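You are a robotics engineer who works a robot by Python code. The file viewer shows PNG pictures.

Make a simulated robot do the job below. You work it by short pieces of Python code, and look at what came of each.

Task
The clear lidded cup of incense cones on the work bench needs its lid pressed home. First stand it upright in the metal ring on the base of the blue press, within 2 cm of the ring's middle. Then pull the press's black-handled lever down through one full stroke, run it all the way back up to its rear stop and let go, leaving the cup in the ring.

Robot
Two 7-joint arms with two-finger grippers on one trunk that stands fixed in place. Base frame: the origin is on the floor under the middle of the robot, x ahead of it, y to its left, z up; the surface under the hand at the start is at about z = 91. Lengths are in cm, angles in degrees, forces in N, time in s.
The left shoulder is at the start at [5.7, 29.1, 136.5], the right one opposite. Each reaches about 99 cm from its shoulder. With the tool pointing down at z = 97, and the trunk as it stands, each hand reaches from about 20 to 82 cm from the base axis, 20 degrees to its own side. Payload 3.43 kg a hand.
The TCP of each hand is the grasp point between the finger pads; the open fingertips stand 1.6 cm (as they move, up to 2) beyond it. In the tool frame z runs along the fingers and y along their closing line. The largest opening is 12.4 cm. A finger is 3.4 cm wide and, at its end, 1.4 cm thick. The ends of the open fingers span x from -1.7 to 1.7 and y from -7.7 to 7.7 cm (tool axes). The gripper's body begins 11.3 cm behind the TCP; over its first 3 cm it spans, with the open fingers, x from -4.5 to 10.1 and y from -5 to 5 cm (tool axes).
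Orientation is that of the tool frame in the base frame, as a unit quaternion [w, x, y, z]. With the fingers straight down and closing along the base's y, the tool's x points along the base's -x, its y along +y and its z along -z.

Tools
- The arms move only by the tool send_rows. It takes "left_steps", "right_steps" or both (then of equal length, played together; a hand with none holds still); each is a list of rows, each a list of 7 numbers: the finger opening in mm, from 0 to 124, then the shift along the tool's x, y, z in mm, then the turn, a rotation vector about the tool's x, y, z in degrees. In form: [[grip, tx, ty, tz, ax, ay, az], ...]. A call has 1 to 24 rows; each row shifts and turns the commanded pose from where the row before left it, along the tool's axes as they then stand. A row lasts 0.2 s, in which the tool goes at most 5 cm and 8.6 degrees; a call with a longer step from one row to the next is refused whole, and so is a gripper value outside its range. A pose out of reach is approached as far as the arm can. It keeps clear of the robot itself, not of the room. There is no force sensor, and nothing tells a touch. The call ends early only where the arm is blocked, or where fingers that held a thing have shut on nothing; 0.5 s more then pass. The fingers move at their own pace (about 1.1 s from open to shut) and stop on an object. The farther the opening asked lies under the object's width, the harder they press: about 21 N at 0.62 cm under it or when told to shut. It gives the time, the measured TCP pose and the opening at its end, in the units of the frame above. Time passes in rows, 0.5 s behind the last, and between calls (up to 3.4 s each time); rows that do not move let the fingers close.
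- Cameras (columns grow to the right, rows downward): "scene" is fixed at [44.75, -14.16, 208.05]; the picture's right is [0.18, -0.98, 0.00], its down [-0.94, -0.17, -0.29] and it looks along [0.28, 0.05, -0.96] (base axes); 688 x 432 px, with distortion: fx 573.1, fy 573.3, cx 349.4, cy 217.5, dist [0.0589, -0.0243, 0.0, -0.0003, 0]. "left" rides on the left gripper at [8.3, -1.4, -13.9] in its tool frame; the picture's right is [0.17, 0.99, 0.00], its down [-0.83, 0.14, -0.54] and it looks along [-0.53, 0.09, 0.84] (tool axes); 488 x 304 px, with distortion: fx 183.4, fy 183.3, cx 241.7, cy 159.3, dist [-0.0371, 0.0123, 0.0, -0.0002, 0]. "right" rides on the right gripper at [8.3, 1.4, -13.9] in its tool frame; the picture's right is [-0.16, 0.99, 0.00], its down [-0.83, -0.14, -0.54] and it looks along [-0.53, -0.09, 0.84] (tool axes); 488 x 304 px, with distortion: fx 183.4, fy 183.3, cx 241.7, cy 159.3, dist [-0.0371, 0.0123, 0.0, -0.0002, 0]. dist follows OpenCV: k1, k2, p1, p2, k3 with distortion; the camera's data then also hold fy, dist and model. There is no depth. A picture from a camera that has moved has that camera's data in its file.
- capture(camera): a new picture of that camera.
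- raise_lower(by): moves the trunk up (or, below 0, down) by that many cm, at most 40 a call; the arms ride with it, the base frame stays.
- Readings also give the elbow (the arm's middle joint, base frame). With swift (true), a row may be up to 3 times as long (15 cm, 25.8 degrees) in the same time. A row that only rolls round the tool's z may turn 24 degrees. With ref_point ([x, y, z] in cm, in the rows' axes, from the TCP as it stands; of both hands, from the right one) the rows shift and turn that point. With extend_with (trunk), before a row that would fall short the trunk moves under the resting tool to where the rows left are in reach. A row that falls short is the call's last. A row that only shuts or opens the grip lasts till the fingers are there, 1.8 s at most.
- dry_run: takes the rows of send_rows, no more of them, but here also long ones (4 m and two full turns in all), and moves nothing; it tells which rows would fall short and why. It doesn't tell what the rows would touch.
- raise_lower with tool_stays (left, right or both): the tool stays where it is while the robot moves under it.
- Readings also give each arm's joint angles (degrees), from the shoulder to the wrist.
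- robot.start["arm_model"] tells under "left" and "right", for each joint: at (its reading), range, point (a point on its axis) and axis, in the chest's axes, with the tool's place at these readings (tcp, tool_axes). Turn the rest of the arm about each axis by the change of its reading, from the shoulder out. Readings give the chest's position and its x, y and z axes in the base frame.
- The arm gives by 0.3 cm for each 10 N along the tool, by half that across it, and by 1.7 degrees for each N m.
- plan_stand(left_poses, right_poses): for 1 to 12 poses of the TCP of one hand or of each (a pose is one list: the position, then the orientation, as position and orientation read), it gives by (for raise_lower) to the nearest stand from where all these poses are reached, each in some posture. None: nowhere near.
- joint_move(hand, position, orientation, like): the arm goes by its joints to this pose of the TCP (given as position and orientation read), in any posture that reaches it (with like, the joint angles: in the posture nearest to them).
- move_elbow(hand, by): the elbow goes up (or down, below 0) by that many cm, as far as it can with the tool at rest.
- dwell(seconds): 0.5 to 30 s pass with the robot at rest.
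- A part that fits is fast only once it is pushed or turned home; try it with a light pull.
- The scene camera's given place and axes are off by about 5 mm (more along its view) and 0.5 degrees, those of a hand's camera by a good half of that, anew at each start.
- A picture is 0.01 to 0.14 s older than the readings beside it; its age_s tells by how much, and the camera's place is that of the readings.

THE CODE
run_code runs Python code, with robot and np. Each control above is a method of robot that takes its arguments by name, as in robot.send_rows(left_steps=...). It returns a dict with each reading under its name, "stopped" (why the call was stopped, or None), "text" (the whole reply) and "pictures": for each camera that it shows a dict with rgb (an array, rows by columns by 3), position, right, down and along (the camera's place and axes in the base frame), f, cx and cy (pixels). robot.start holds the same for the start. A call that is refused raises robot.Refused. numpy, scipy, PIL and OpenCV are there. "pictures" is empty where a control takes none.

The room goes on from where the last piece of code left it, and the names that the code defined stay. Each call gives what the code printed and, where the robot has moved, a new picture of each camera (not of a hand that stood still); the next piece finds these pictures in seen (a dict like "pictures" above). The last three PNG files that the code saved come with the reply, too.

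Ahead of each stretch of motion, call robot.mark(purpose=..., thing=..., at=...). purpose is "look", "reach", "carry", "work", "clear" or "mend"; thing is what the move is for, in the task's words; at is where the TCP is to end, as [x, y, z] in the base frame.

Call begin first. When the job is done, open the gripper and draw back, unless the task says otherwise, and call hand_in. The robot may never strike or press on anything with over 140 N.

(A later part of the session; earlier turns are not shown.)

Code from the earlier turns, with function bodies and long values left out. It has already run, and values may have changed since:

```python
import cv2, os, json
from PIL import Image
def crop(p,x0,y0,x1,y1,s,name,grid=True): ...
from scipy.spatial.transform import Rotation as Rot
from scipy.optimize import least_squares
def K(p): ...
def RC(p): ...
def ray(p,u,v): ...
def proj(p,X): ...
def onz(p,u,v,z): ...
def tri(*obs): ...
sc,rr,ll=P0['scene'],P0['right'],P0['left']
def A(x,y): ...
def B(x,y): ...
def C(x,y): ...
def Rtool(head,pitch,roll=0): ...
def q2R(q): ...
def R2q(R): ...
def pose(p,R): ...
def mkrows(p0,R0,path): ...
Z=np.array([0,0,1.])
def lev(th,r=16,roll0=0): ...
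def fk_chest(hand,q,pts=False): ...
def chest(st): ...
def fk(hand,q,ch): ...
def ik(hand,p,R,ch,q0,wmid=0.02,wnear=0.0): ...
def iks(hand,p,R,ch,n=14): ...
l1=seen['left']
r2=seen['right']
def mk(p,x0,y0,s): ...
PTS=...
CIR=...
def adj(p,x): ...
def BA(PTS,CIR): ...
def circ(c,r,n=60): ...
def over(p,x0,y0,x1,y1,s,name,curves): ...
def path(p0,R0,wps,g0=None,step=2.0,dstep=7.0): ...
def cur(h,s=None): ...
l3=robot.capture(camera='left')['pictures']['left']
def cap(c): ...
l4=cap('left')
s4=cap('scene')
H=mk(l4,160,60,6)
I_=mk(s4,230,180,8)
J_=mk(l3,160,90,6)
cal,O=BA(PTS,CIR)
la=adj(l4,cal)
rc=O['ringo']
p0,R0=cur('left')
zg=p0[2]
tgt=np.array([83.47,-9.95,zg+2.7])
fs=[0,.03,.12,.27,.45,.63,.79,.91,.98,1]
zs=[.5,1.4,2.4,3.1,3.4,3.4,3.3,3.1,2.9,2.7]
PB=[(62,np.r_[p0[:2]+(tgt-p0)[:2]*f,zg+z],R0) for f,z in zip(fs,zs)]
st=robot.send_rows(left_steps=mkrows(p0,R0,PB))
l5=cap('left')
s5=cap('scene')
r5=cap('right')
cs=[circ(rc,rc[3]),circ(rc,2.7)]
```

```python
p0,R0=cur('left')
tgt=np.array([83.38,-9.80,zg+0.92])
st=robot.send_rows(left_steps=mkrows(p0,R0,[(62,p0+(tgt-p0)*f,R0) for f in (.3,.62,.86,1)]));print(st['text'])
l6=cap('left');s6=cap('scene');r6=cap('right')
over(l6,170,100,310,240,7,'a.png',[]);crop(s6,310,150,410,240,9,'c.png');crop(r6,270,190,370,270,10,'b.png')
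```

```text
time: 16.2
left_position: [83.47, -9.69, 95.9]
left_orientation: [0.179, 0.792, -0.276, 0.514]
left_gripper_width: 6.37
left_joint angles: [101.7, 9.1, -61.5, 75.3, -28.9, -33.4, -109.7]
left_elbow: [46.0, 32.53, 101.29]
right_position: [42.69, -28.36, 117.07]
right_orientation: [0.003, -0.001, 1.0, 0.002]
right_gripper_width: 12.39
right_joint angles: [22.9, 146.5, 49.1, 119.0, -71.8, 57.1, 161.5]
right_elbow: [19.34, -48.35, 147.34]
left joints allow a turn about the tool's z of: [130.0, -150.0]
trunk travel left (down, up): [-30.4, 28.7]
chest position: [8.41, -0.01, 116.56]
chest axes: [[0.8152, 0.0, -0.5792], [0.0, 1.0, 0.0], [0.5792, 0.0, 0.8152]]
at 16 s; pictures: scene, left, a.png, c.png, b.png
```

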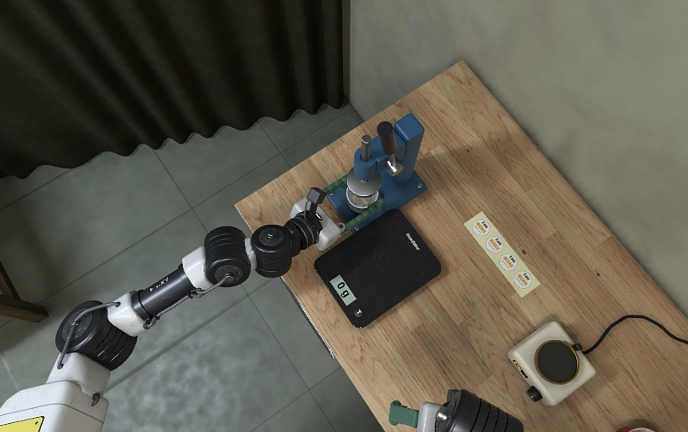

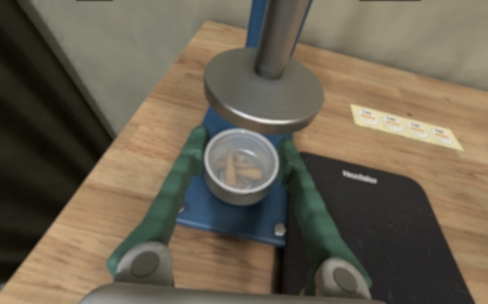

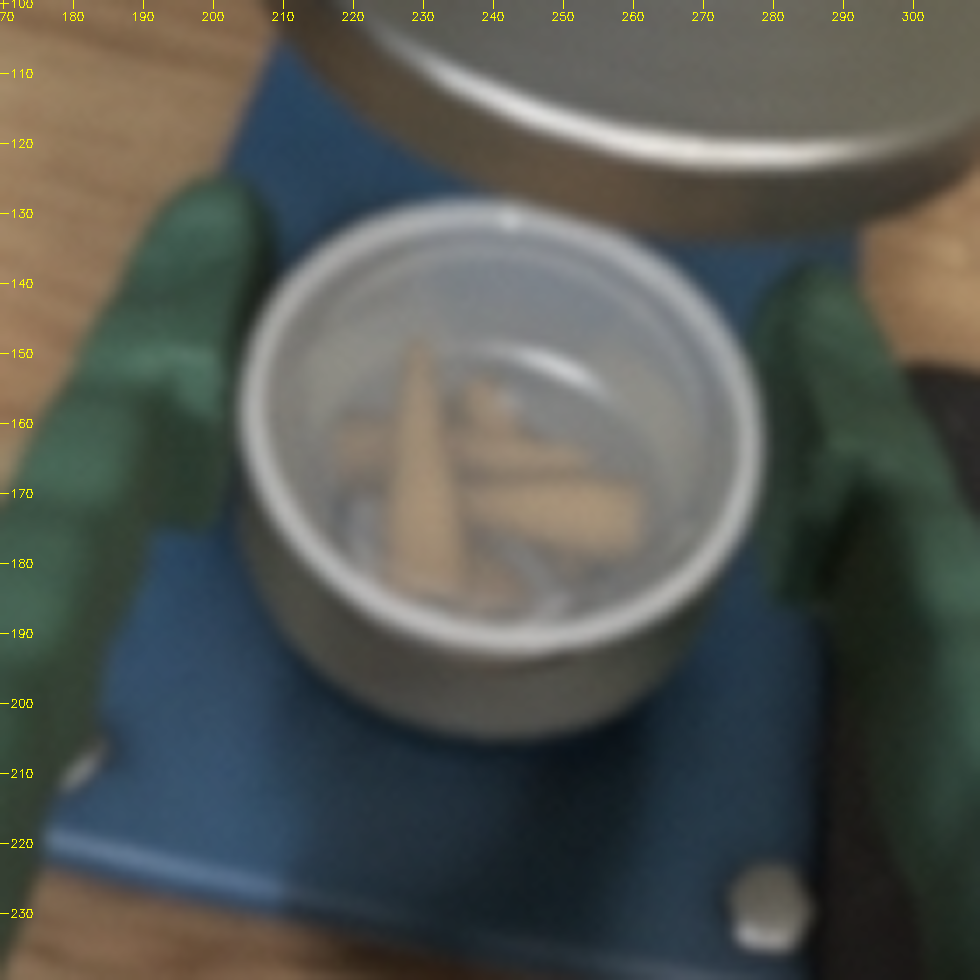

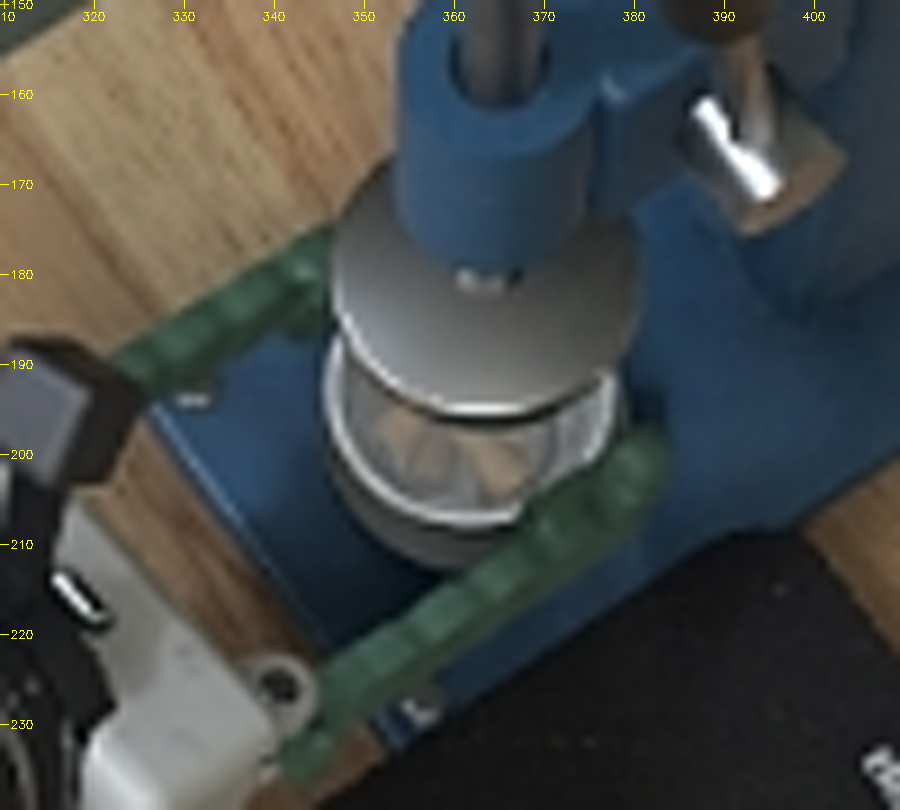

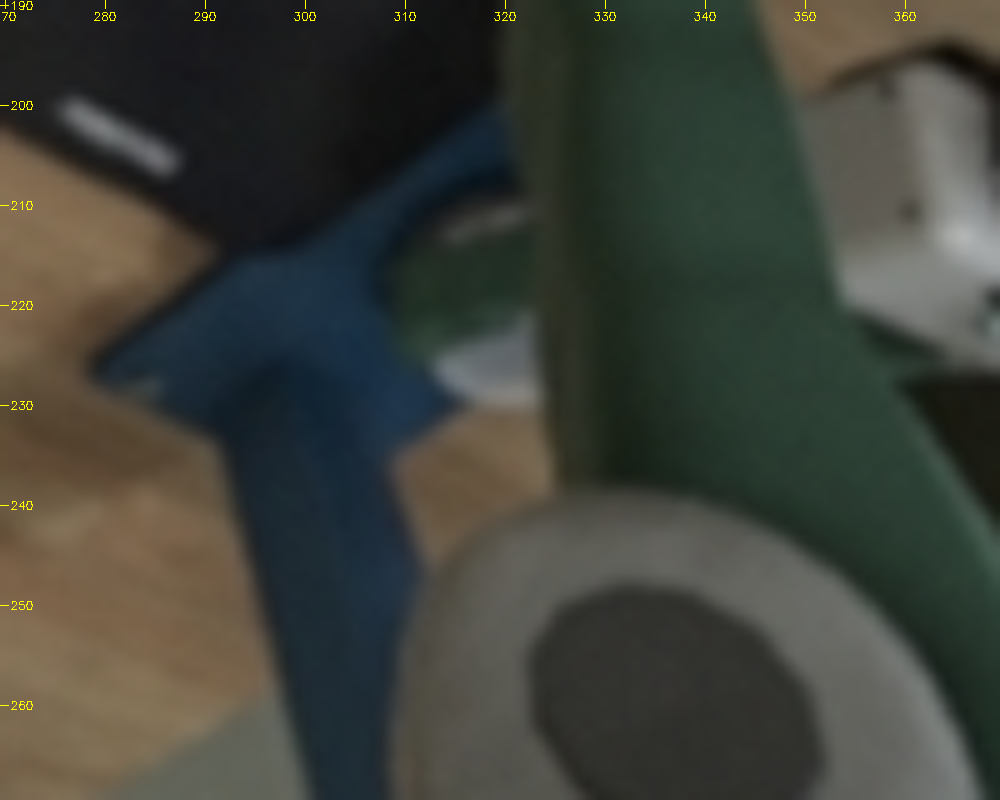

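```python
p0,R0=cur('left')
hb=R0.apply([0,0,-1]);hb[2]=0;hb/=np.linalg.norm(hb)
pe=np.array([73.5,11.0,100.5]);Re=Rtool(-47,16);c1=p0+hb*13+[0,0,2.5]
rv=(R0.inv()*Re).as_rotvec()
PC=[(88,p0,R0)]
for s in (.04,.12,.23,.37,.53,.69,.83,.94,1):
    PC.append((88,(1-s)**2*p0+2*s*(1-s)*c1+s*s*pe,R0*Rot.from_rotvec(rv*s*s)))
rows=mkrows(p0,R0,PC);rows[0]=[88,0,0,0,0,0,0]
d=robot.dry_run(left_steps=rows)['text'];print(d)
if 'every row' in d:
    robot.mark(purpose="clear",thing="clear lidded cup of incense cones",at=pe.tolist())
    st=robot.send_rows(left_steps=rows);print(st['text'])
    l7=cap('left');s7=cap('scene');r7=cap('right')
    over(l7,250,0,390,140,7,'a.png',[]);crop(s7,330,110,430,230,9,'c.png');crop(r7,270,190,370,270,10,'b.png')
```

```text
every row is in reach
time: 19.1
left_position: [73.27, 11.02, 100.33]
left_orientation: [0.239, 0.733, -0.317, 0.552]
left_gripper_width: 8.79
left_joint angles: [89.8, 43.8, -49.1, 108.8, -33.5, -16.9, -105.4]
left_elbow: [35.45, 54.12, 99.9]
right_position: [42.71, -28.33, 117.06]
right_orientation: [0.003, -0.002, 1.0, 0.002]
right_gripper_width: 12.39
right_joint angles: [22.9, 146.5, 49.1, 119.0, -71.8, 57.1, 161.5]
right_elbow: [19.34, -48.35, 147.34]
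left joints allow a turn about the tool's z of: [70.0, -300.0]
trunk travel left (down, up): [-30.4, 28.7]
chest position: [8.42, -0.01, 116.56]
chest axes: [[0.8151, 0.0001, -0.5794], [-0.0001, 1.0, 0.0], [0.5794, 0.0001, 0.8151]]
at 19 s; pictures: scene, left, a.png, c.png, b.png
```

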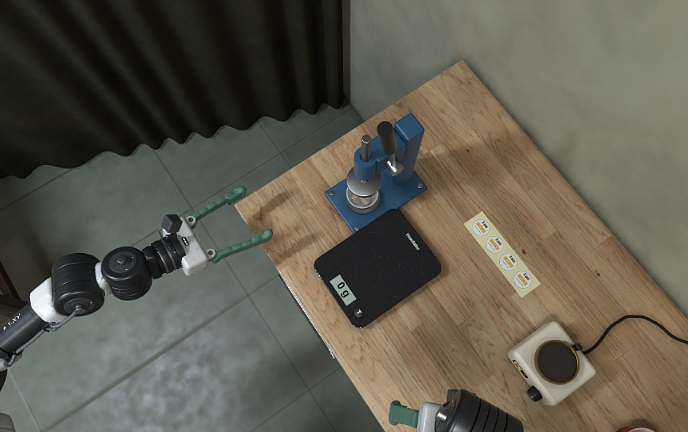

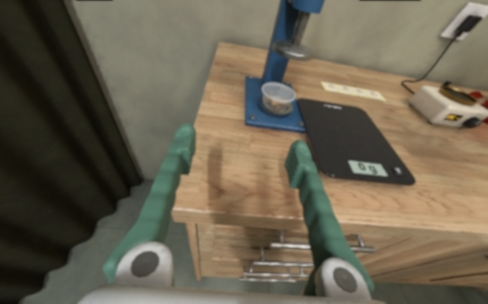

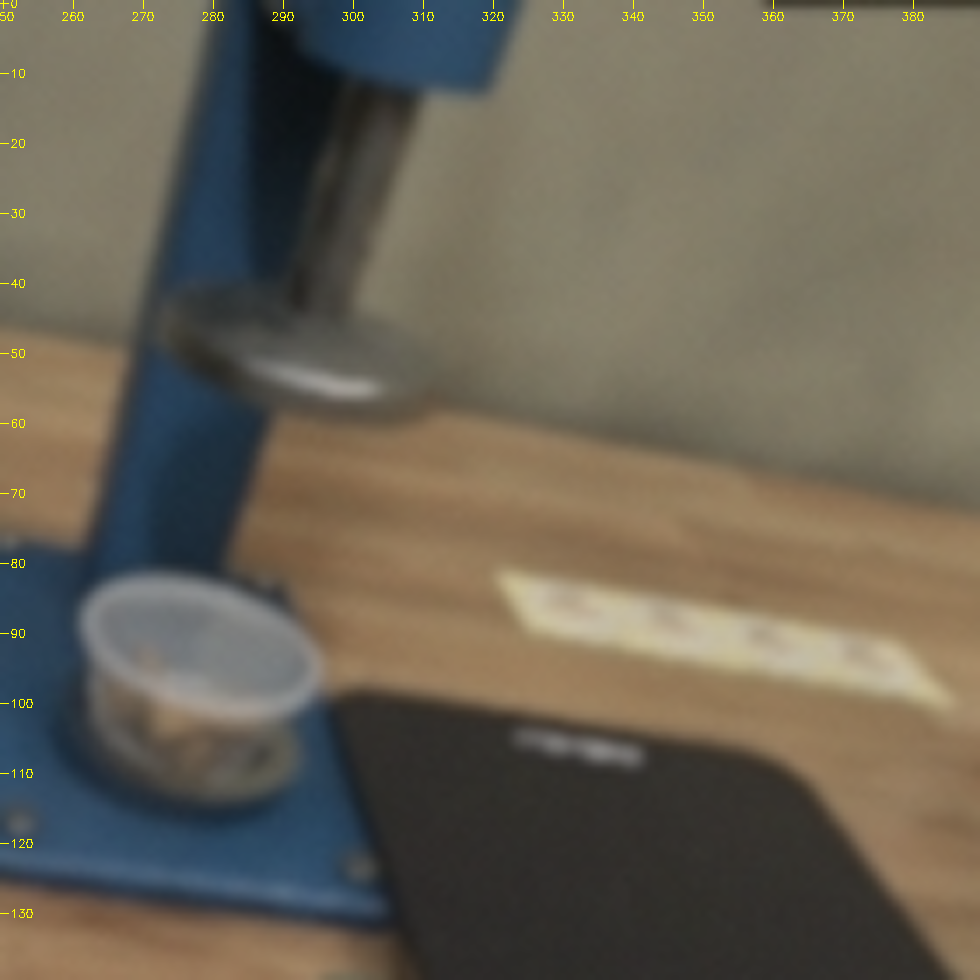

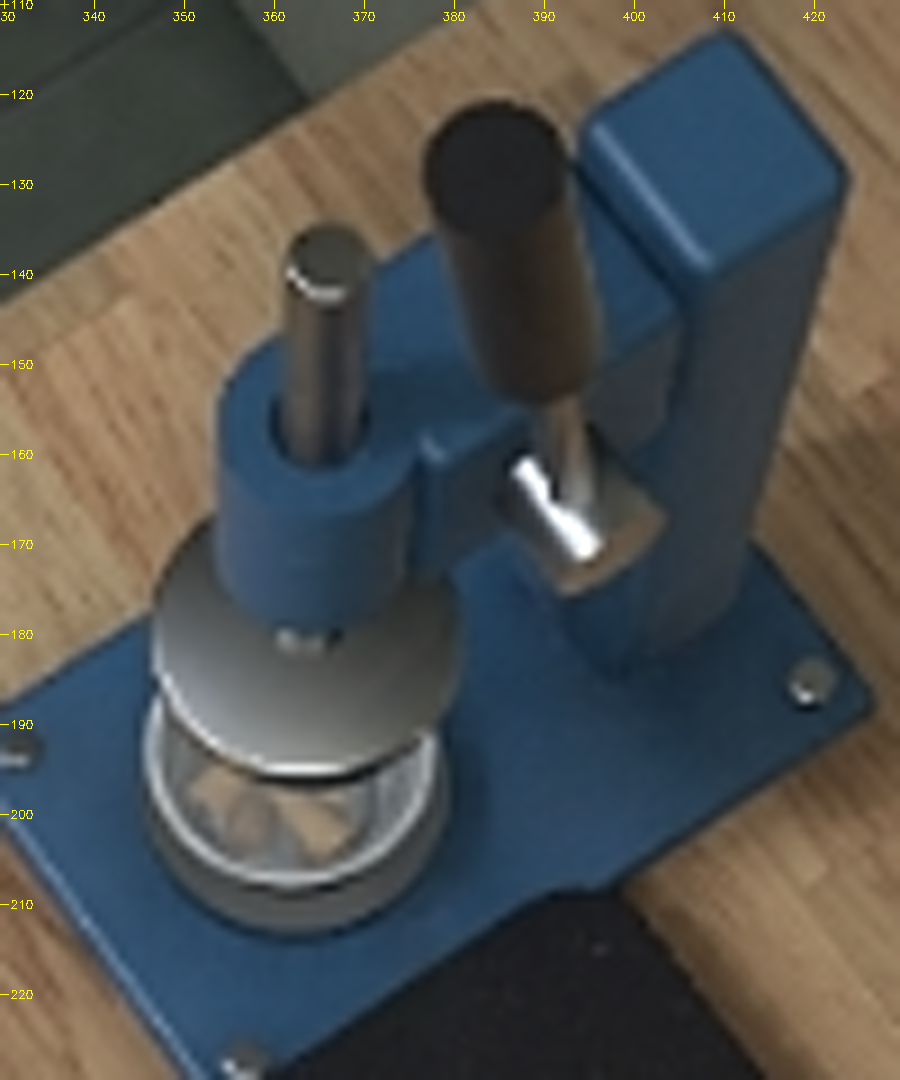

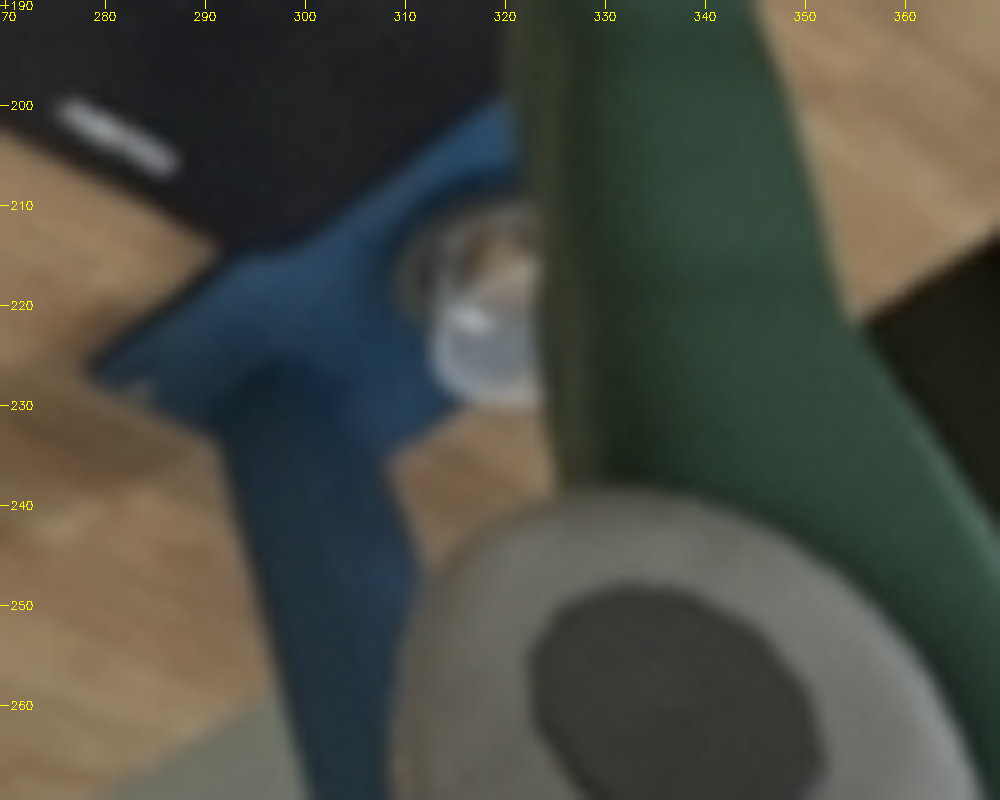

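```python
a1=O['bFL']-O['bFR'];a2=O['bFR']-O['bRR'];print(np.degrees(np.arctan2(a1[1],a1[0])),np.degrees(np.arctan2(a2[1],a2[0])))
an=np.radians(45.2);ax=np.array([np.cos(an),np.sin(an),0]);fw=np.cross(Z,ax)
hub=O['hubend']+ax*(((O['htop']+O['hbot'])/2-O['hubend'])@ax);print(hub)
for k in('htop','hbot'): d=O[k]-hub;print(np.linalg.norm(d),np.degrees(np.arctan2(d@fw,d[2])))
print('hotplate',tri((sc,557,361),(rr,179,135))[0],'plate',tri((rr,174,33),(r2,136,27))[0],'mug',tri((rr,115,104),(r2,58,133))[0])
ch=chest(st)
pg,Rl=lev(10.6,16,180);ppre=pg-9*ax
q,e,m=ik('right',ppre,Rl,ch,[115,52,-70,105,-16,2,74],wnear=0.002);print(ppre,q,e,m);qRpre=q
q0=np.array(st['right_joint angles'])
for s in np.linspace(0,1,9):
    p,T,J=fk('right',q0+(q-q0)*s,ch);print(p,T[:,2],J[3],J[5])
for th in (10.6,40,70,100,130):
    q,e,m=ik('right',*lev(th,16,180),ch,q,wnear=0.004);print(th,q,round(e,3),round(m),fk('right',q,ch)[2][3])
p0,R0=cur('right')
print(robot.dry_run(right_steps=mkrows(p0,R0,[(70,ppre,Rl)]+[(70,*lev(t,16,180)) for t in(10.6,40,70,100,130)]))['text'])
```

```text
45.183424893761654 135.1749592586106
[ 83.9  -15.25 111.71]
20.13753397293336 10.420775265258372
10.73680065484395 11.073317971341567
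hotplate [ 56.9  -51.76  95.92] plate [ 29.02 -44.35  92.77] mug [ 43.47 -67.55  96.3 ]
[ 75.47 -19.56 127.44] [122.66  56.05 -62.64 104.2  -24.88  -1.61  83.88] 0.00028030218046134006 39.795747422264796
[ 42.63 -28.34 116.96] [ 0.    0.01 -1.  ] [ 19.34 -48.32 147.58] [ 42.53 -28.49 141.46]
[ 46.52 -35.22 120.16] [ 0.25  0.17 -0.95] [ 12.7  -54.91 144.  ] [ 40.5  -39.51 143.52]
[ 49.61 -41.56 121.87] [ 0.46  0.31 -0.83] [  8.15 -60.4  137.94] [ 38.29 -49.24 142.2 ]
[ 52.98 -46.07 122.  ] [ 0.63  0.42 -0.66] [  6.56 -64.48 130.48] [ 37.63 -56.36 138.08]
[ 57.41 -47.62 121.27] [ 0.73  0.5  -0.47] [  8.24 -66.92 123.02] [ 39.56 -59.88 132.73]
[ 62.87 -45.51 120.85] [ 0.77  0.56 -0.29] [ 12.87 -67.59 116.95] [ 43.93 -59.29 128.04]
[ 68.52 -39.63 121.71] [ 0.77  0.62 -0.15] [ 19.56 -66.48 113.4 ] [ 49.59 -54.73 125.46]
[ 73.07 -30.58 124.11] [ 0.74  0.67 -0.05] [ 27.05 -63.69 112.98] [ 54.84 -46.89 125.45]
[ 75.47 -19.56 127.44] [0.7  0.71 0.  ] [ 33.95 -59.44 115.74] [ 58.21 -36.95 127.44]
10.6 [124.43  43.05 -65.28  91.66 -24.07  -3.28  79.37] 0.001 46 [ 40.18 -53.24 116.24]
40 [123.75  44.01 -70.94 104.68 -18.53 -14.75  53.44] 0.002 39 [ 39.85 -53.66 115.6 ]
70 [119.5   43.88 -78.11 112.48  -8.4  -23.04  18.95] 0.003 32 [ 39.87 -53.52 112.99]
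100 [113.32  43.71 -86.16 112.53   5.05 -22.91 -20.64] 0.003 31 [ 39.46 -53.38 109.33]
130 [109.55  43.69 -93.71 104.86  15.3  -14.37 -55.28] 0.002 39 [ 38.89 -53.37 107.  ]
every row is in reach
at 19 s; pictures: scene
```

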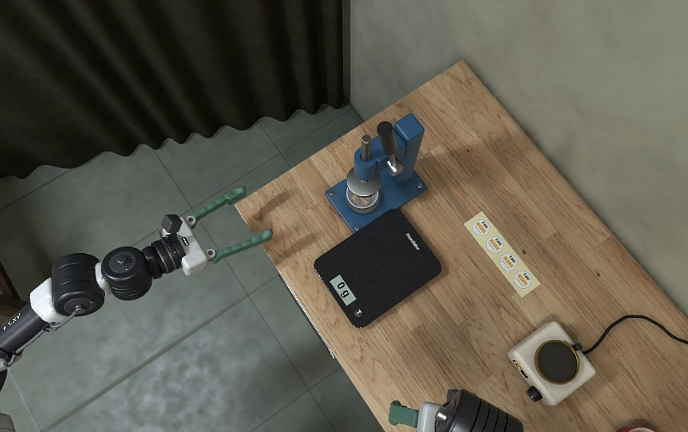

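```python
p0,R0=cur('right');rv=(R0.inv()*Rl).as_rotvec();print(np.degrees(np.linalg.norm(rv)))
c1=ppre-ax*14+[0,0,-1]
N=16;u=np.arange(1,N+1)/N;ss=0.55*(3*u*u-2*u**3)+0.45*u
PD=[(70,(1-s)**2*p0+2*s*(1-s)*c1+s*s*ppre,R0*Rot.from_rotvec(rv*s)) for s in ss]
q=np.array(st['right_joint angles'])
for g,p,R in PD[1::2]+[(70,*lev(t,16,180)) for t in(10.6,30,50,70,90,110,130)]:
    q,e,m=ik('right',p,R,ch,q,wnear=0.004);print(q,round(e,3),round(m),fk('right',q,ch)[2][3])
rows=mkrows(p0,R0,PD);a=np.array(rows);print(np.linalg.norm(a[:,1:4],axis=1).max(),np.linalg.norm(a[:,4:],axis=1).max())
d=robot.dry_run(right_steps=mkrows(p0,R0,PD+[(70,*lev(t,16,180)) for t in(10.6,30,50,70,90,110,130,145)]));print(d)
```

```text
102.1917641145735
[ 23.3  145.13  48.68 116.32 -69.75  51.8  157.3 ] 0.001 2 [ 19.04 -49.13 147.17]
[ 22.76 141.81  49.08 114.   -65.49  43.32 152.71] 0.0 5 [ 19.05 -50.99 145.91]
[ 20.63 136.87  50.2  112.91 -58.74  32.31 147.3 ] 0.0 10 [ 19.63 -53.61 143.66]
[ 16.28 131.21  51.56 112.89 -49.15  20.16 139.91] 0.001 16 [ 20.86 -56.4  140.49]
[  9.34 126.29  52.76 112.74 -36.13   9.24 129.69] 0.001 21 [ 22.71 -58.61 136.86]
[  0.25 123.66  53.81 111.23 -20.15   2.22 117.56] 0.001 23 [ 25.13 -59.7  133.51]
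[ -9.08 123.79  54.96 108.17  -4.49  -0.08 106.61] 0.001 23 [ 27.89 -59.63 130.94]
[-16.03 125.3   56.13 104.83   6.57   0.38  99.56] 0.001 22 [ 30.26 -58.97 129.22]
[-22.94 138.04  60.07  92.45   8.21  -0.8  102.02] 0.001 9 [ 36.83 -52.77 130.03]
[-21.19 138.76  57.6  101.14   9.7   -9.53  82.59] 0.001 8 [ 36.65 -52.43 130.88]
[-22.3  140.21  55.28 108.12  13.25 -17.87  60.14] 0.001 7 [ 37.45 -51.7  130.56]
[-26.38 141.94  52.92 112.24  19.31 -24.08  34.68] 0.002 5 [ 39.06 -50.81 128.77]
[-32.52 143.5   50.33 112.86  27.16 -26.57   7.4 ] 0.002 3 [ 40.85 -50.01 125.68]
[-38.94 144.64  47.54 109.79  34.61 -24.86 -18.37] 0.002 2 [ 42.18 -49.44 122.16]
[-44.19 145.41  44.82 103.42  40.02 -20.12 -40.04] 0.002 2 [ 42.88 -49.09 119.12]
30.179084297399857 8.115962125603229
{'stopped': None, 'text': 'every row is in reach', 'every row is in reach': '', 'pictures': {}}
at 19 s; pictures: scene
```

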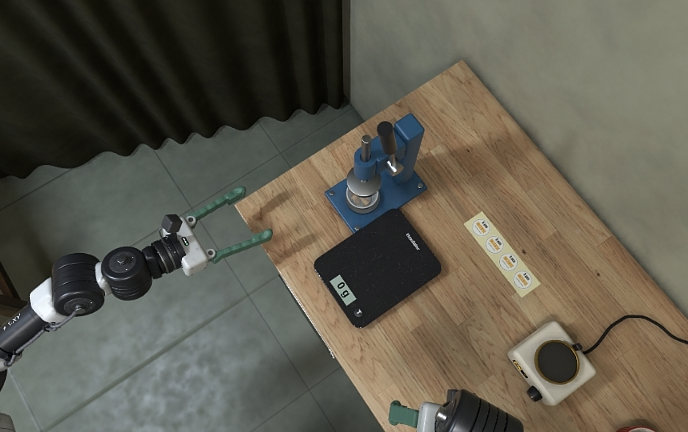

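```python
robot.mark(purpose="reach",thing="black-handled lever",at=pg.tolist())
st=robot.send_rows(right_steps=rows);print(st['text'])
r8=cap('right');s8=cap('scene')
over(r8,170,0,330,304,3,'a.png',[np.array([hub,O['hbot'],O['htop']]),np.array([pg-fw*1.1,pg+fw*1.1])]);crop(s8,330,100,460,230,7,'c.png')
```

```text
time: 22.8
left_position: [73.27, 10.97, 100.36]
left_orientation: [0.238, 0.734, -0.317, 0.551]
left_gripper_width: 8.79
left_joint angles: [90.0, 43.8, -49.1, 108.9, -33.7, -17.1, -105.1]
left_elbow: [35.36, 53.95, 99.97]
right_position: [75.56, -19.45, 127.37]
right_orientation: [0.673, -0.331, 0.628, 0.208]
right_gripper_width: 6.94
right_joint angles: [-14.7, 125.8, 54.6, 105.0, 6.8, 0.0, 100.1]
right_elbow: [30.21, -58.96, 129.6]
right joints allow a turn about the tool's z of: [80.0, -280.0]
trunk travel left (down, up): [-30.4, 28.7]
chest position: [8.52, 0.08, 116.43]
chest axes: [[0.8144, 0.0, -0.5803], [0.0, 1.0, 0.0], [0.5803, 0.0, 0.8144]]
at 23 s; pictures: scene, right, a.png, c.png
```

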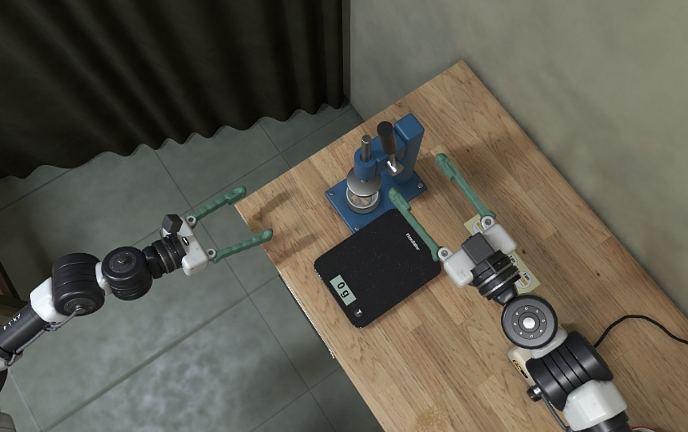

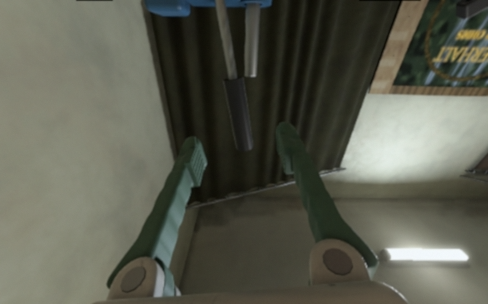

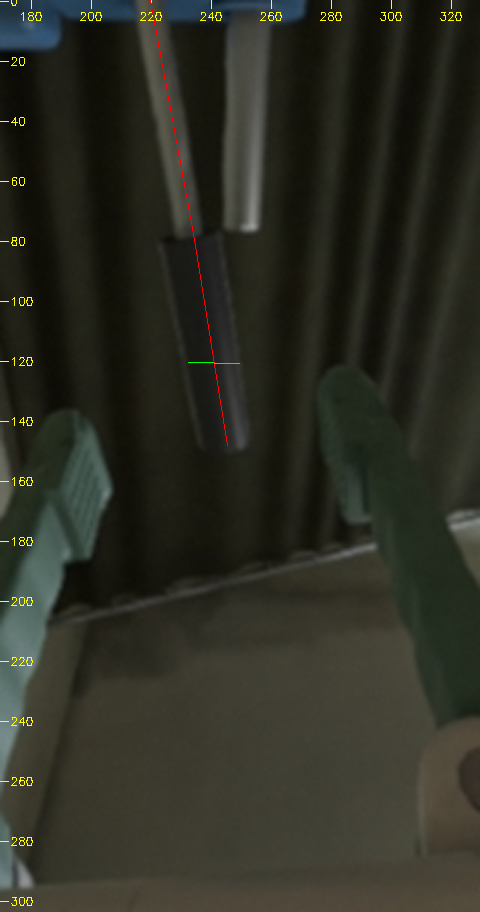

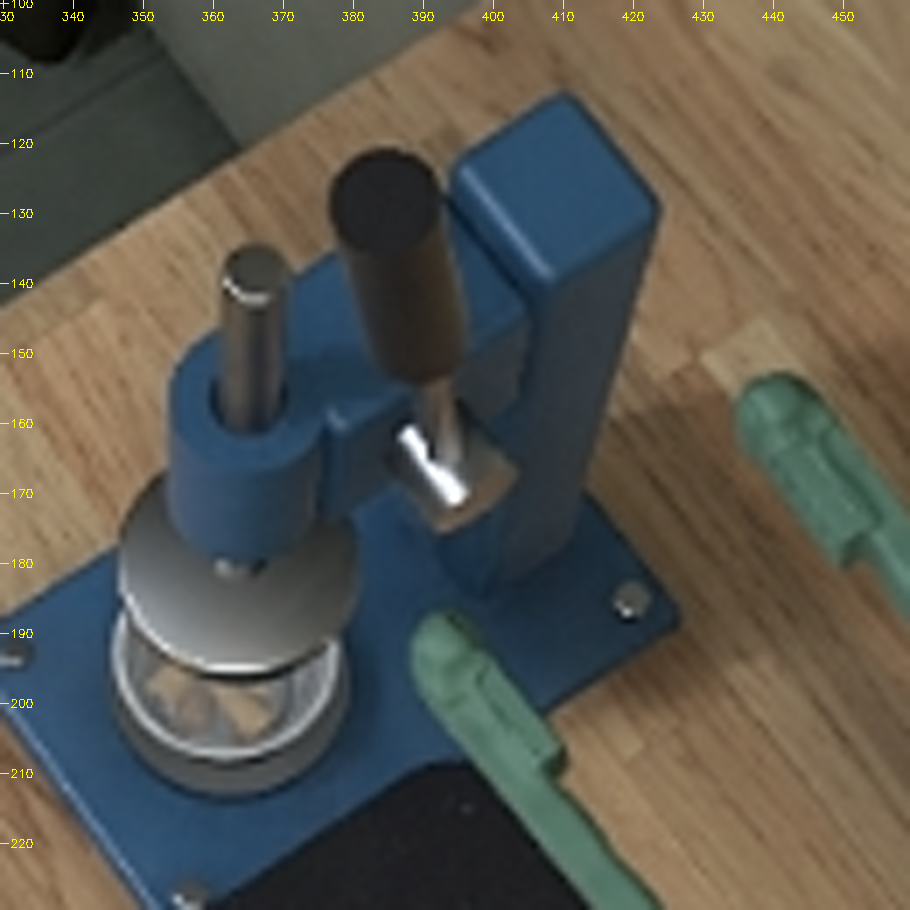

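```python
L_=mk(r8,170,0,3)
PTS['ramtop'].append(L_(242,228));PTS['htop'].append(L_(224,443));PTS['hbot'].append(L_(190,239))
cal,O=BA(PTS,CIR)
hub=O['hubend']+ax*(((O['htop']+O['hbot'])/2-O['hubend'])@ax);print(hub)
for k in('htop','hbot'): d=O[k]-hub;print(np.linalg.norm(d),np.degrees(np.arctan2(d@fw,d[2])))
def vc(c,r): t=np.linspace(0,2*np.pi,40)[:,None];return c+r*(np.cos(t)*fw+np.sin(t)*Z)
cs=[vc(hub-1.3*ax,1.2),vc(hub+1.3*ax,1.2),np.array([hub,O['htop']])]
ims=[]
for p in (sc,rr,ll,l1):
    u,v=proj(adj(p,cal),hub)[0].astype(int);over(p,u-18,v-18,u+18,v+18,14,'t.png',cs);ims.append(np.array(Image.open('t.png')))
os.remove('t.png')
Image.fromarray(np.vstack([np.hstack(ims[:2]),np.hstack(ims[2:])])).save('a.png')
```

```text
[[ 0.    0.47 -0.79  0.21  0.01 -0.06]
 [ 0.04  0.02 -0.09 -0.18 -0.09  0.33]
 [ 0.23  0.   -0.05 -0.02 -0.09  0.07]] 0.7510376466957382
tc [77.08 16.93 91.13] [0.19 0.2  0.33]
tcf [121.94 -27.07  90.45] [0.41 0.26 0.27]
bFL [83.36 -3.14 92.35] [0.16 0.11 0.22]
bFR [76.69 -9.87 92.39] [0.13 0.13 0.21]
bRR [ 88.47 -21.57  92.23] [0.2  0.17 0.23]
ramtop [ 83.42  -9.79 122.33] [0.15 0.11 0.15]
htop [ 81.44 -12.68 131.46] [0.16 0.13 0.17]
hbot [ 82.46 -13.82 122.34] [0.15 0.12 0.15]
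hubend [ 82.99 -16.17 111.81] [0.23 0.13 0.25]
coltop [ 90.43 -16.58 115.42] [0.23 0.14 0.26]
lidc [75.65  2.39 94.5 ] [0.13 0.1  0.22]
lidc2 [75.62  2.23 94.49] [0.13 0.11 0.26]
lid [75.67  2.36 94.47  3.44] [0.1  0.08 0.16 0.03]
ringo [83.43 -9.94 92.88  3.65] [0.14 0.11 0.18 0.03]
plat [ 83.44  -9.86 103.27   3.4 ] [0.15 0.11 0.17 0.05]
lid2 [75.6   2.24 94.48  3.41] [0.12 0.1  0.22 0.04]
[ 83.94 -15.22 111.81]
19.965508618650446 10.278442046291662
10.718313651749638 10.938469106755006
at 23 s; pictures: a.png
```

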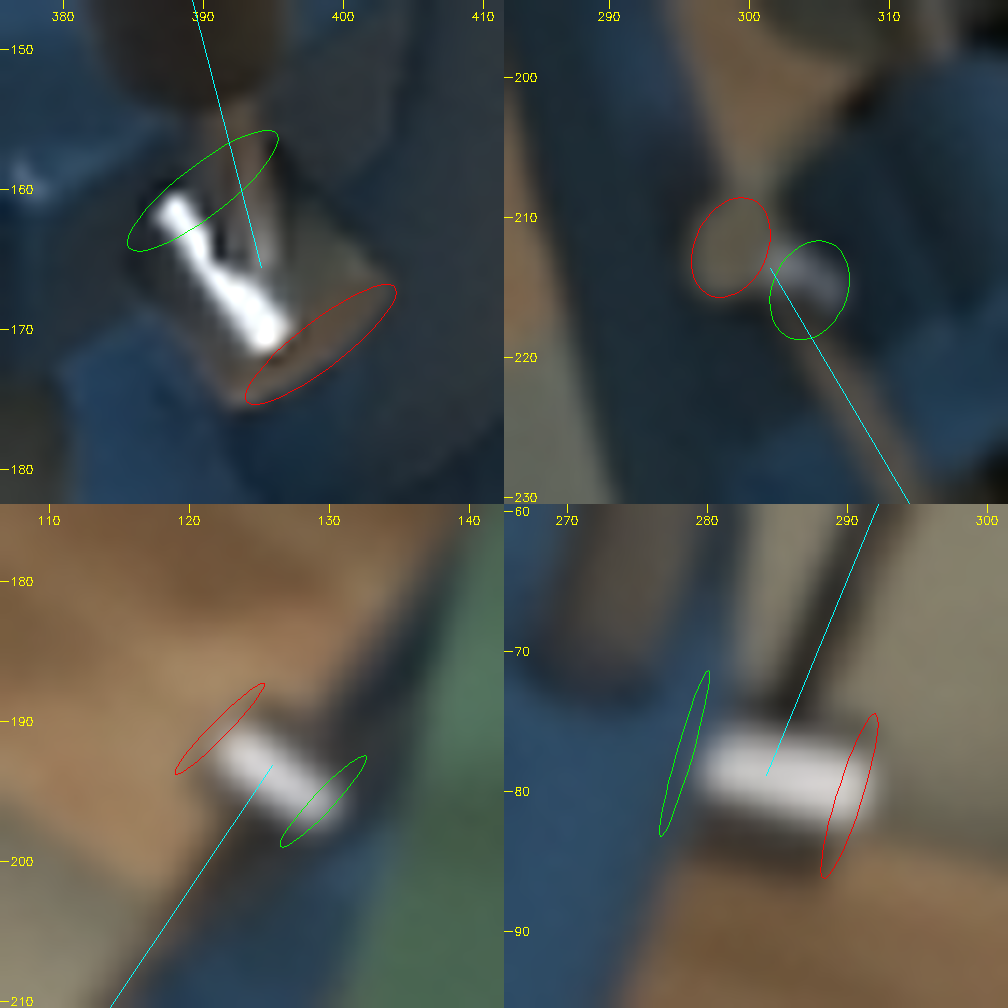

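```python
hub=hub+0.1*fw+[0,0,-0.08];RAD=16.5
d=O['hbot']+(O['htop']-O['hbot'])*0.62-hub;TH0=np.degrees(np.arctan2(d@fw,d[2]));print(hub,TH0)
pg,Rl=lev(TH0,RAD,180);pg=pg+0.1*ax
p0,R0=cur('right');rv=(R0.inv()*Rl).as_rotvec()
PE=[(g,p0+(pg-p0)*f,R0*Rot.from_rotvec(rv*f)) for g,f in zip((50,)*6,(.12,.34,.58,.79,.93,1))]
robot.mark(purpose="reach",thing="black-handled lever",at=pg.tolist())
st=robot.send_rows(right_steps=mkrows(p0,R0,PE)+[[0,0,0,0,0,0,0]]);print(st['text'])
def lstate():
    p,R=cur('right');d=p-hub;x=R.apply([-1,0,0]);z=R.apply([0,0,1])
    o=dict(th=np.degrees(np.arctan2(d@fw,d[2])),r=np.hypot(d@fw,d[2]),lat=d@ax,roll=np.degrees(np.arctan2(x@fw,x[2])),zfw=np.degrees(z@fw),zup=np.degrees(z[2]),w=st['right_gripper_width'])
    print({k:round(float(v),2) for k,v in o.items()});return o
lstate()
r9=cap('right');s9=cap('scene');l9=cap('left')
crop(s9,330,100,460,230,7,'c.png')
```

```text
[ 83.87 -15.15 111.73] 10.050288013058942
time: 25.0
left_position: [73.26, 10.99, 100.35]
left_orientation: [0.238, 0.734, -0.317, 0.551]
left_gripper_width: 8.79
left_joint angles: [90.0, 43.8, -49.1, 108.9, -33.7, -17.0, -105.1]
left_elbow: [35.36, 53.95, 99.97]
right_position: [81.89, -13.02, 128.02]
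right_orientation: [0.675, -0.326, 0.627, 0.213]
right_gripper_width: 1.77
right_joint angles: [-20.8, 138.8, 57.5, 92.4, 9.6, -0.9, 104.3]
right_elbow: [36.81, -52.27, 131.06]
right joints allow a turn about the tool's z of: [80.0, -280.0]
trunk travel left (down, up): [-30.4, 28.7]
chest position: [8.51, 0.1, 116.43]
chest axes: [[0.8144, -0.0001, -0.5802], [0.0, 1.0, -0.0001], [0.5802, 0.0001, 0.8144]]
{'th': 10.1, 'r': 16.54, 'lat': 0.12, 'roll': 9.96, 'zfw': -0.22, 'zup': 0.09, 'w': 1.77}
at 25 s; pictures: scene, right, c.png
```

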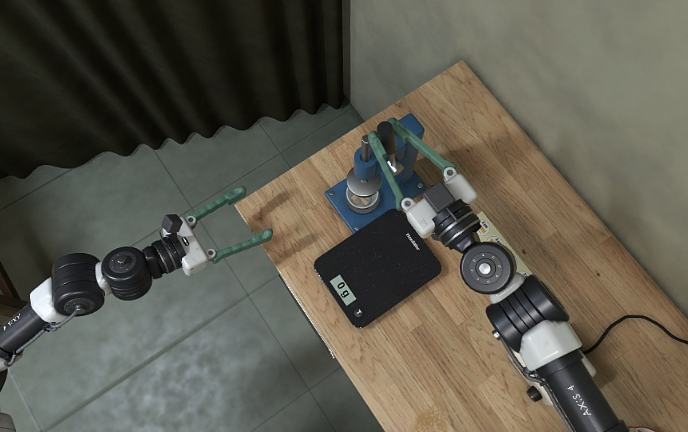

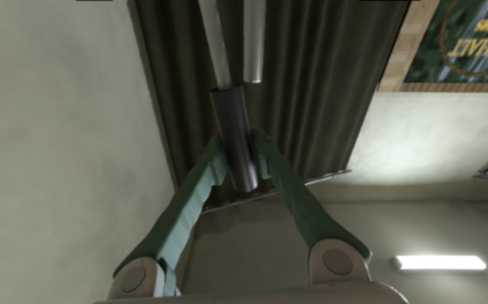

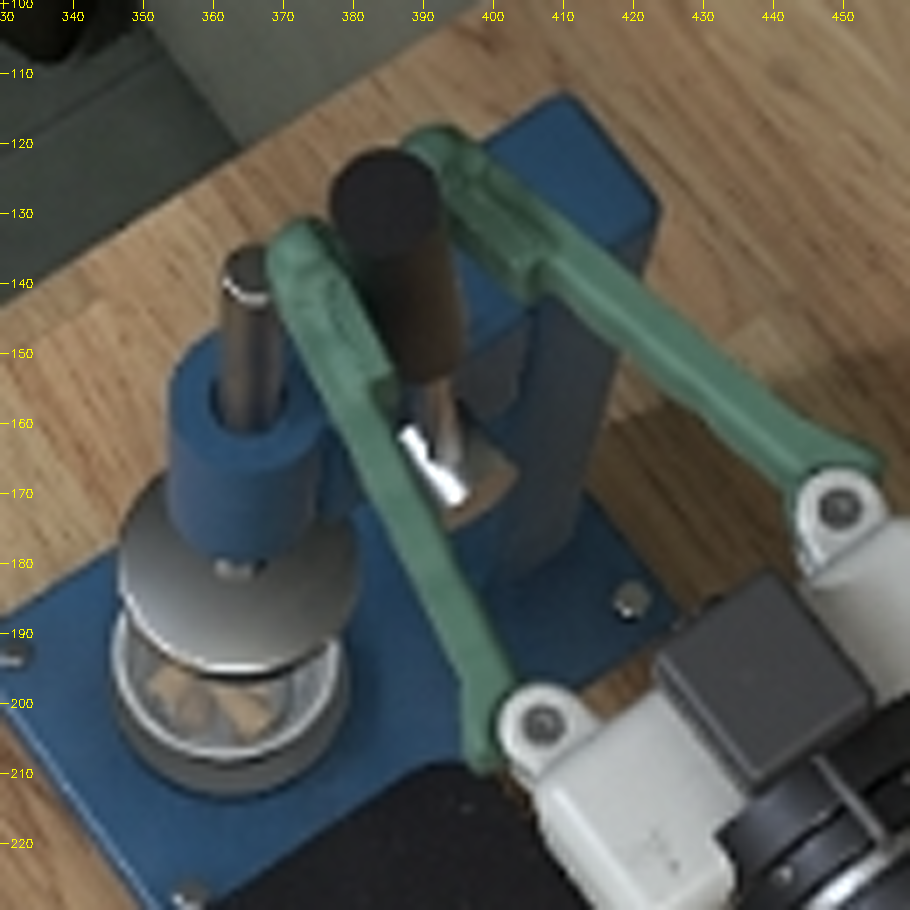

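```python
def arc(th_from,ths,g=0):
    p0,R0=lev(th_from,RAD,180);return mkrows(p0,R0,[(g,*lev(t,RAD,180)) for t in ths])
THc=TH0
ths=TH0+np.cumsum([2,4,6,6,6,6,6,6,4,2])
robot.mark(purpose="work",thing="black-handled lever",at=lev(ths[-1],RAD)[0].tolist())
st=robot.send_rows(right_steps=arc(THc,ths));THc=ths[-1];print(st['stopped'],THc,st['right_joint angles']);lstate()
r10=cap('right');s10=cap('scene');l10=cap('left')
pc=O['plat']
over(l9,240,20,340,130,8,'a.png',[circ(pc,3.35),circ(pc[:3]-[0,0,.8],3.35),circ([83.4,-9.75,95.6],3.3)])
over(l10,240,20,340,130,8,'b.png',[circ(pc[:3]-[0,0,k],3.35) for k in (3,4,5)]);crop(s10,300,100,430,230,7,'c.png')
```

```text
None 58.050288013058946 [-25.0, 140.4, 56.9, 110.8, 14.2, -21.7, 49.2]
{'th': 57.82, 'r': 16.54, 'lat': 0.06, 'roll': 58.18, 'zfw': -0.11, 'zup': 0.53, 'w': 1.74}
at 27 s; pictures: scene, right, a.png, b.png, c.png
```

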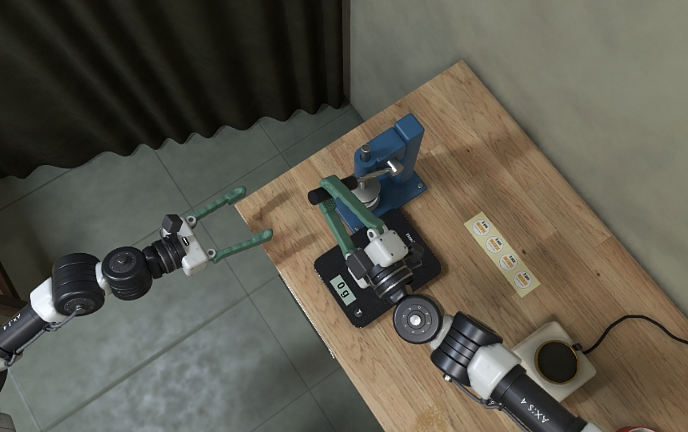

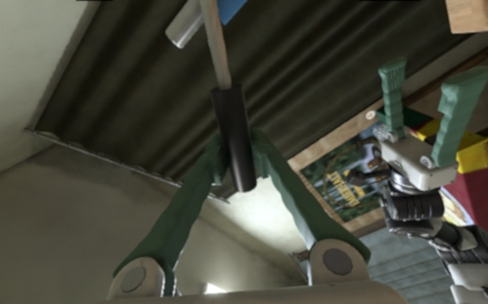

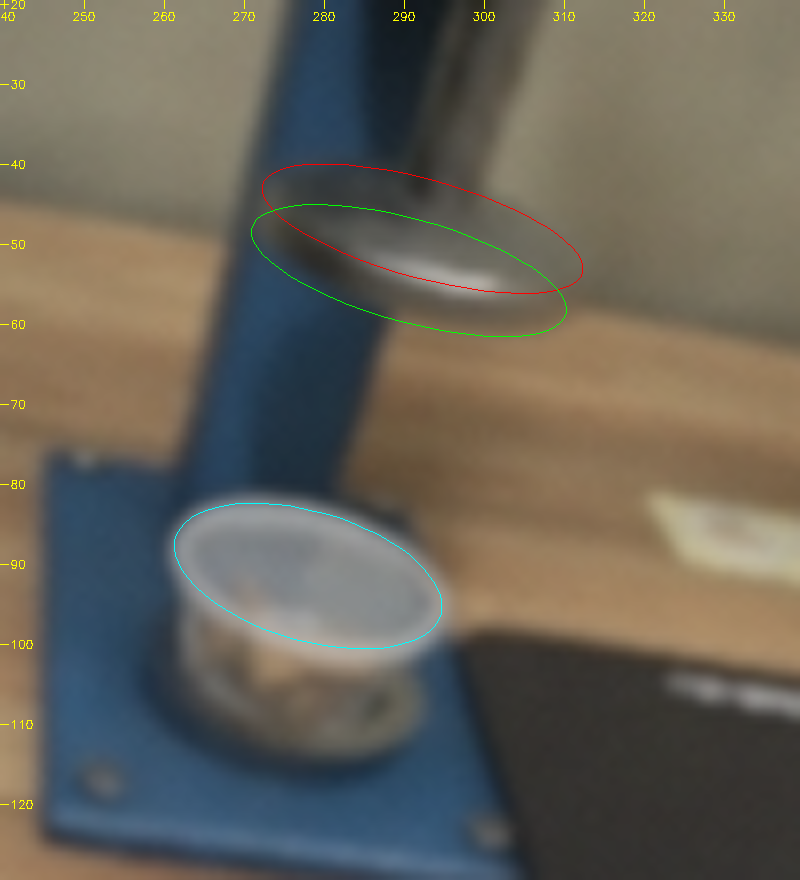

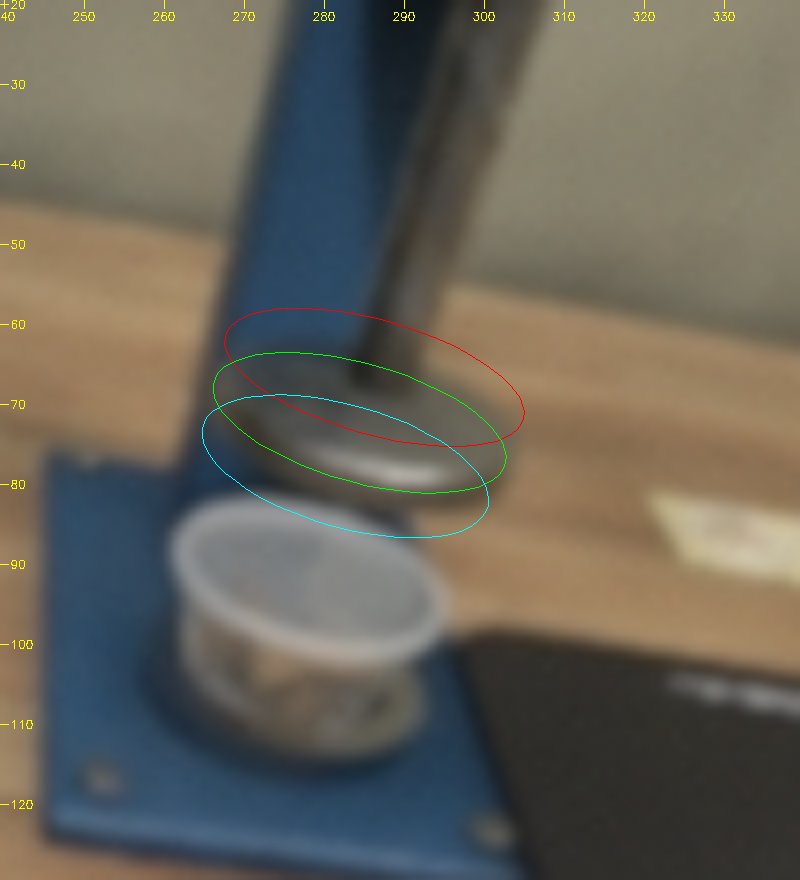

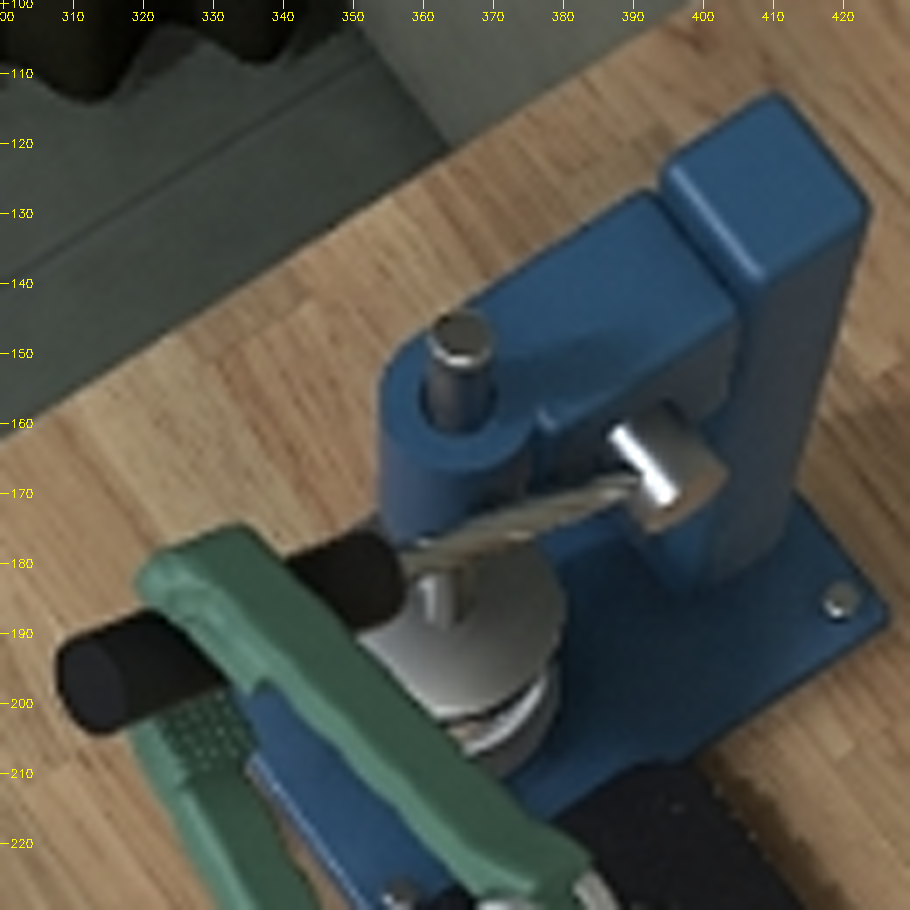

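```python
def ramz(p,u,v):
    pa=adj(p,cal);s=least_squares(lambda z:proj(pa,[*O['ramtop'][:2],z[0]])[0]-[u,v],[118.]);return s.x[0]
print(ramz(*A(577,234)),ramz(s10,300+462/7-.5,100+337/7-.5))
ths=THc+np.cumsum([2,4,5,5,4,3,2.5,2,1.5,1,1])
robot.mark(purpose="work",thing="black-handled lever",at=lev(ths[-1],RAD)[0].tolist())
st=robot.send_rows(right_steps=arc(THc,ths));THc=ths[-1];print(st['stopped'],THc,st['right_joint angles']);lstate()
r11=cap('right');s11=cap('scene');l11=cap('left')
crop(l11,240,40,330,130,10,'b.png');crop(s11,290,110,430,250,7,'c.png')
```

```text
122.44915743503749 118.77404102628958
None 89.05028801305895 [-37.3, 140.9, 58.6, 113.6, 22.3, -26.4, 5.3]
{'th': 88.69, 'r': 16.5, 'lat': 0.1, 'roll': 89.27, 'zfw': 0.26, 'zup': 0.49, 'w': 1.71}
at 30 s; pictures: scene, right, b.png, c.png
```

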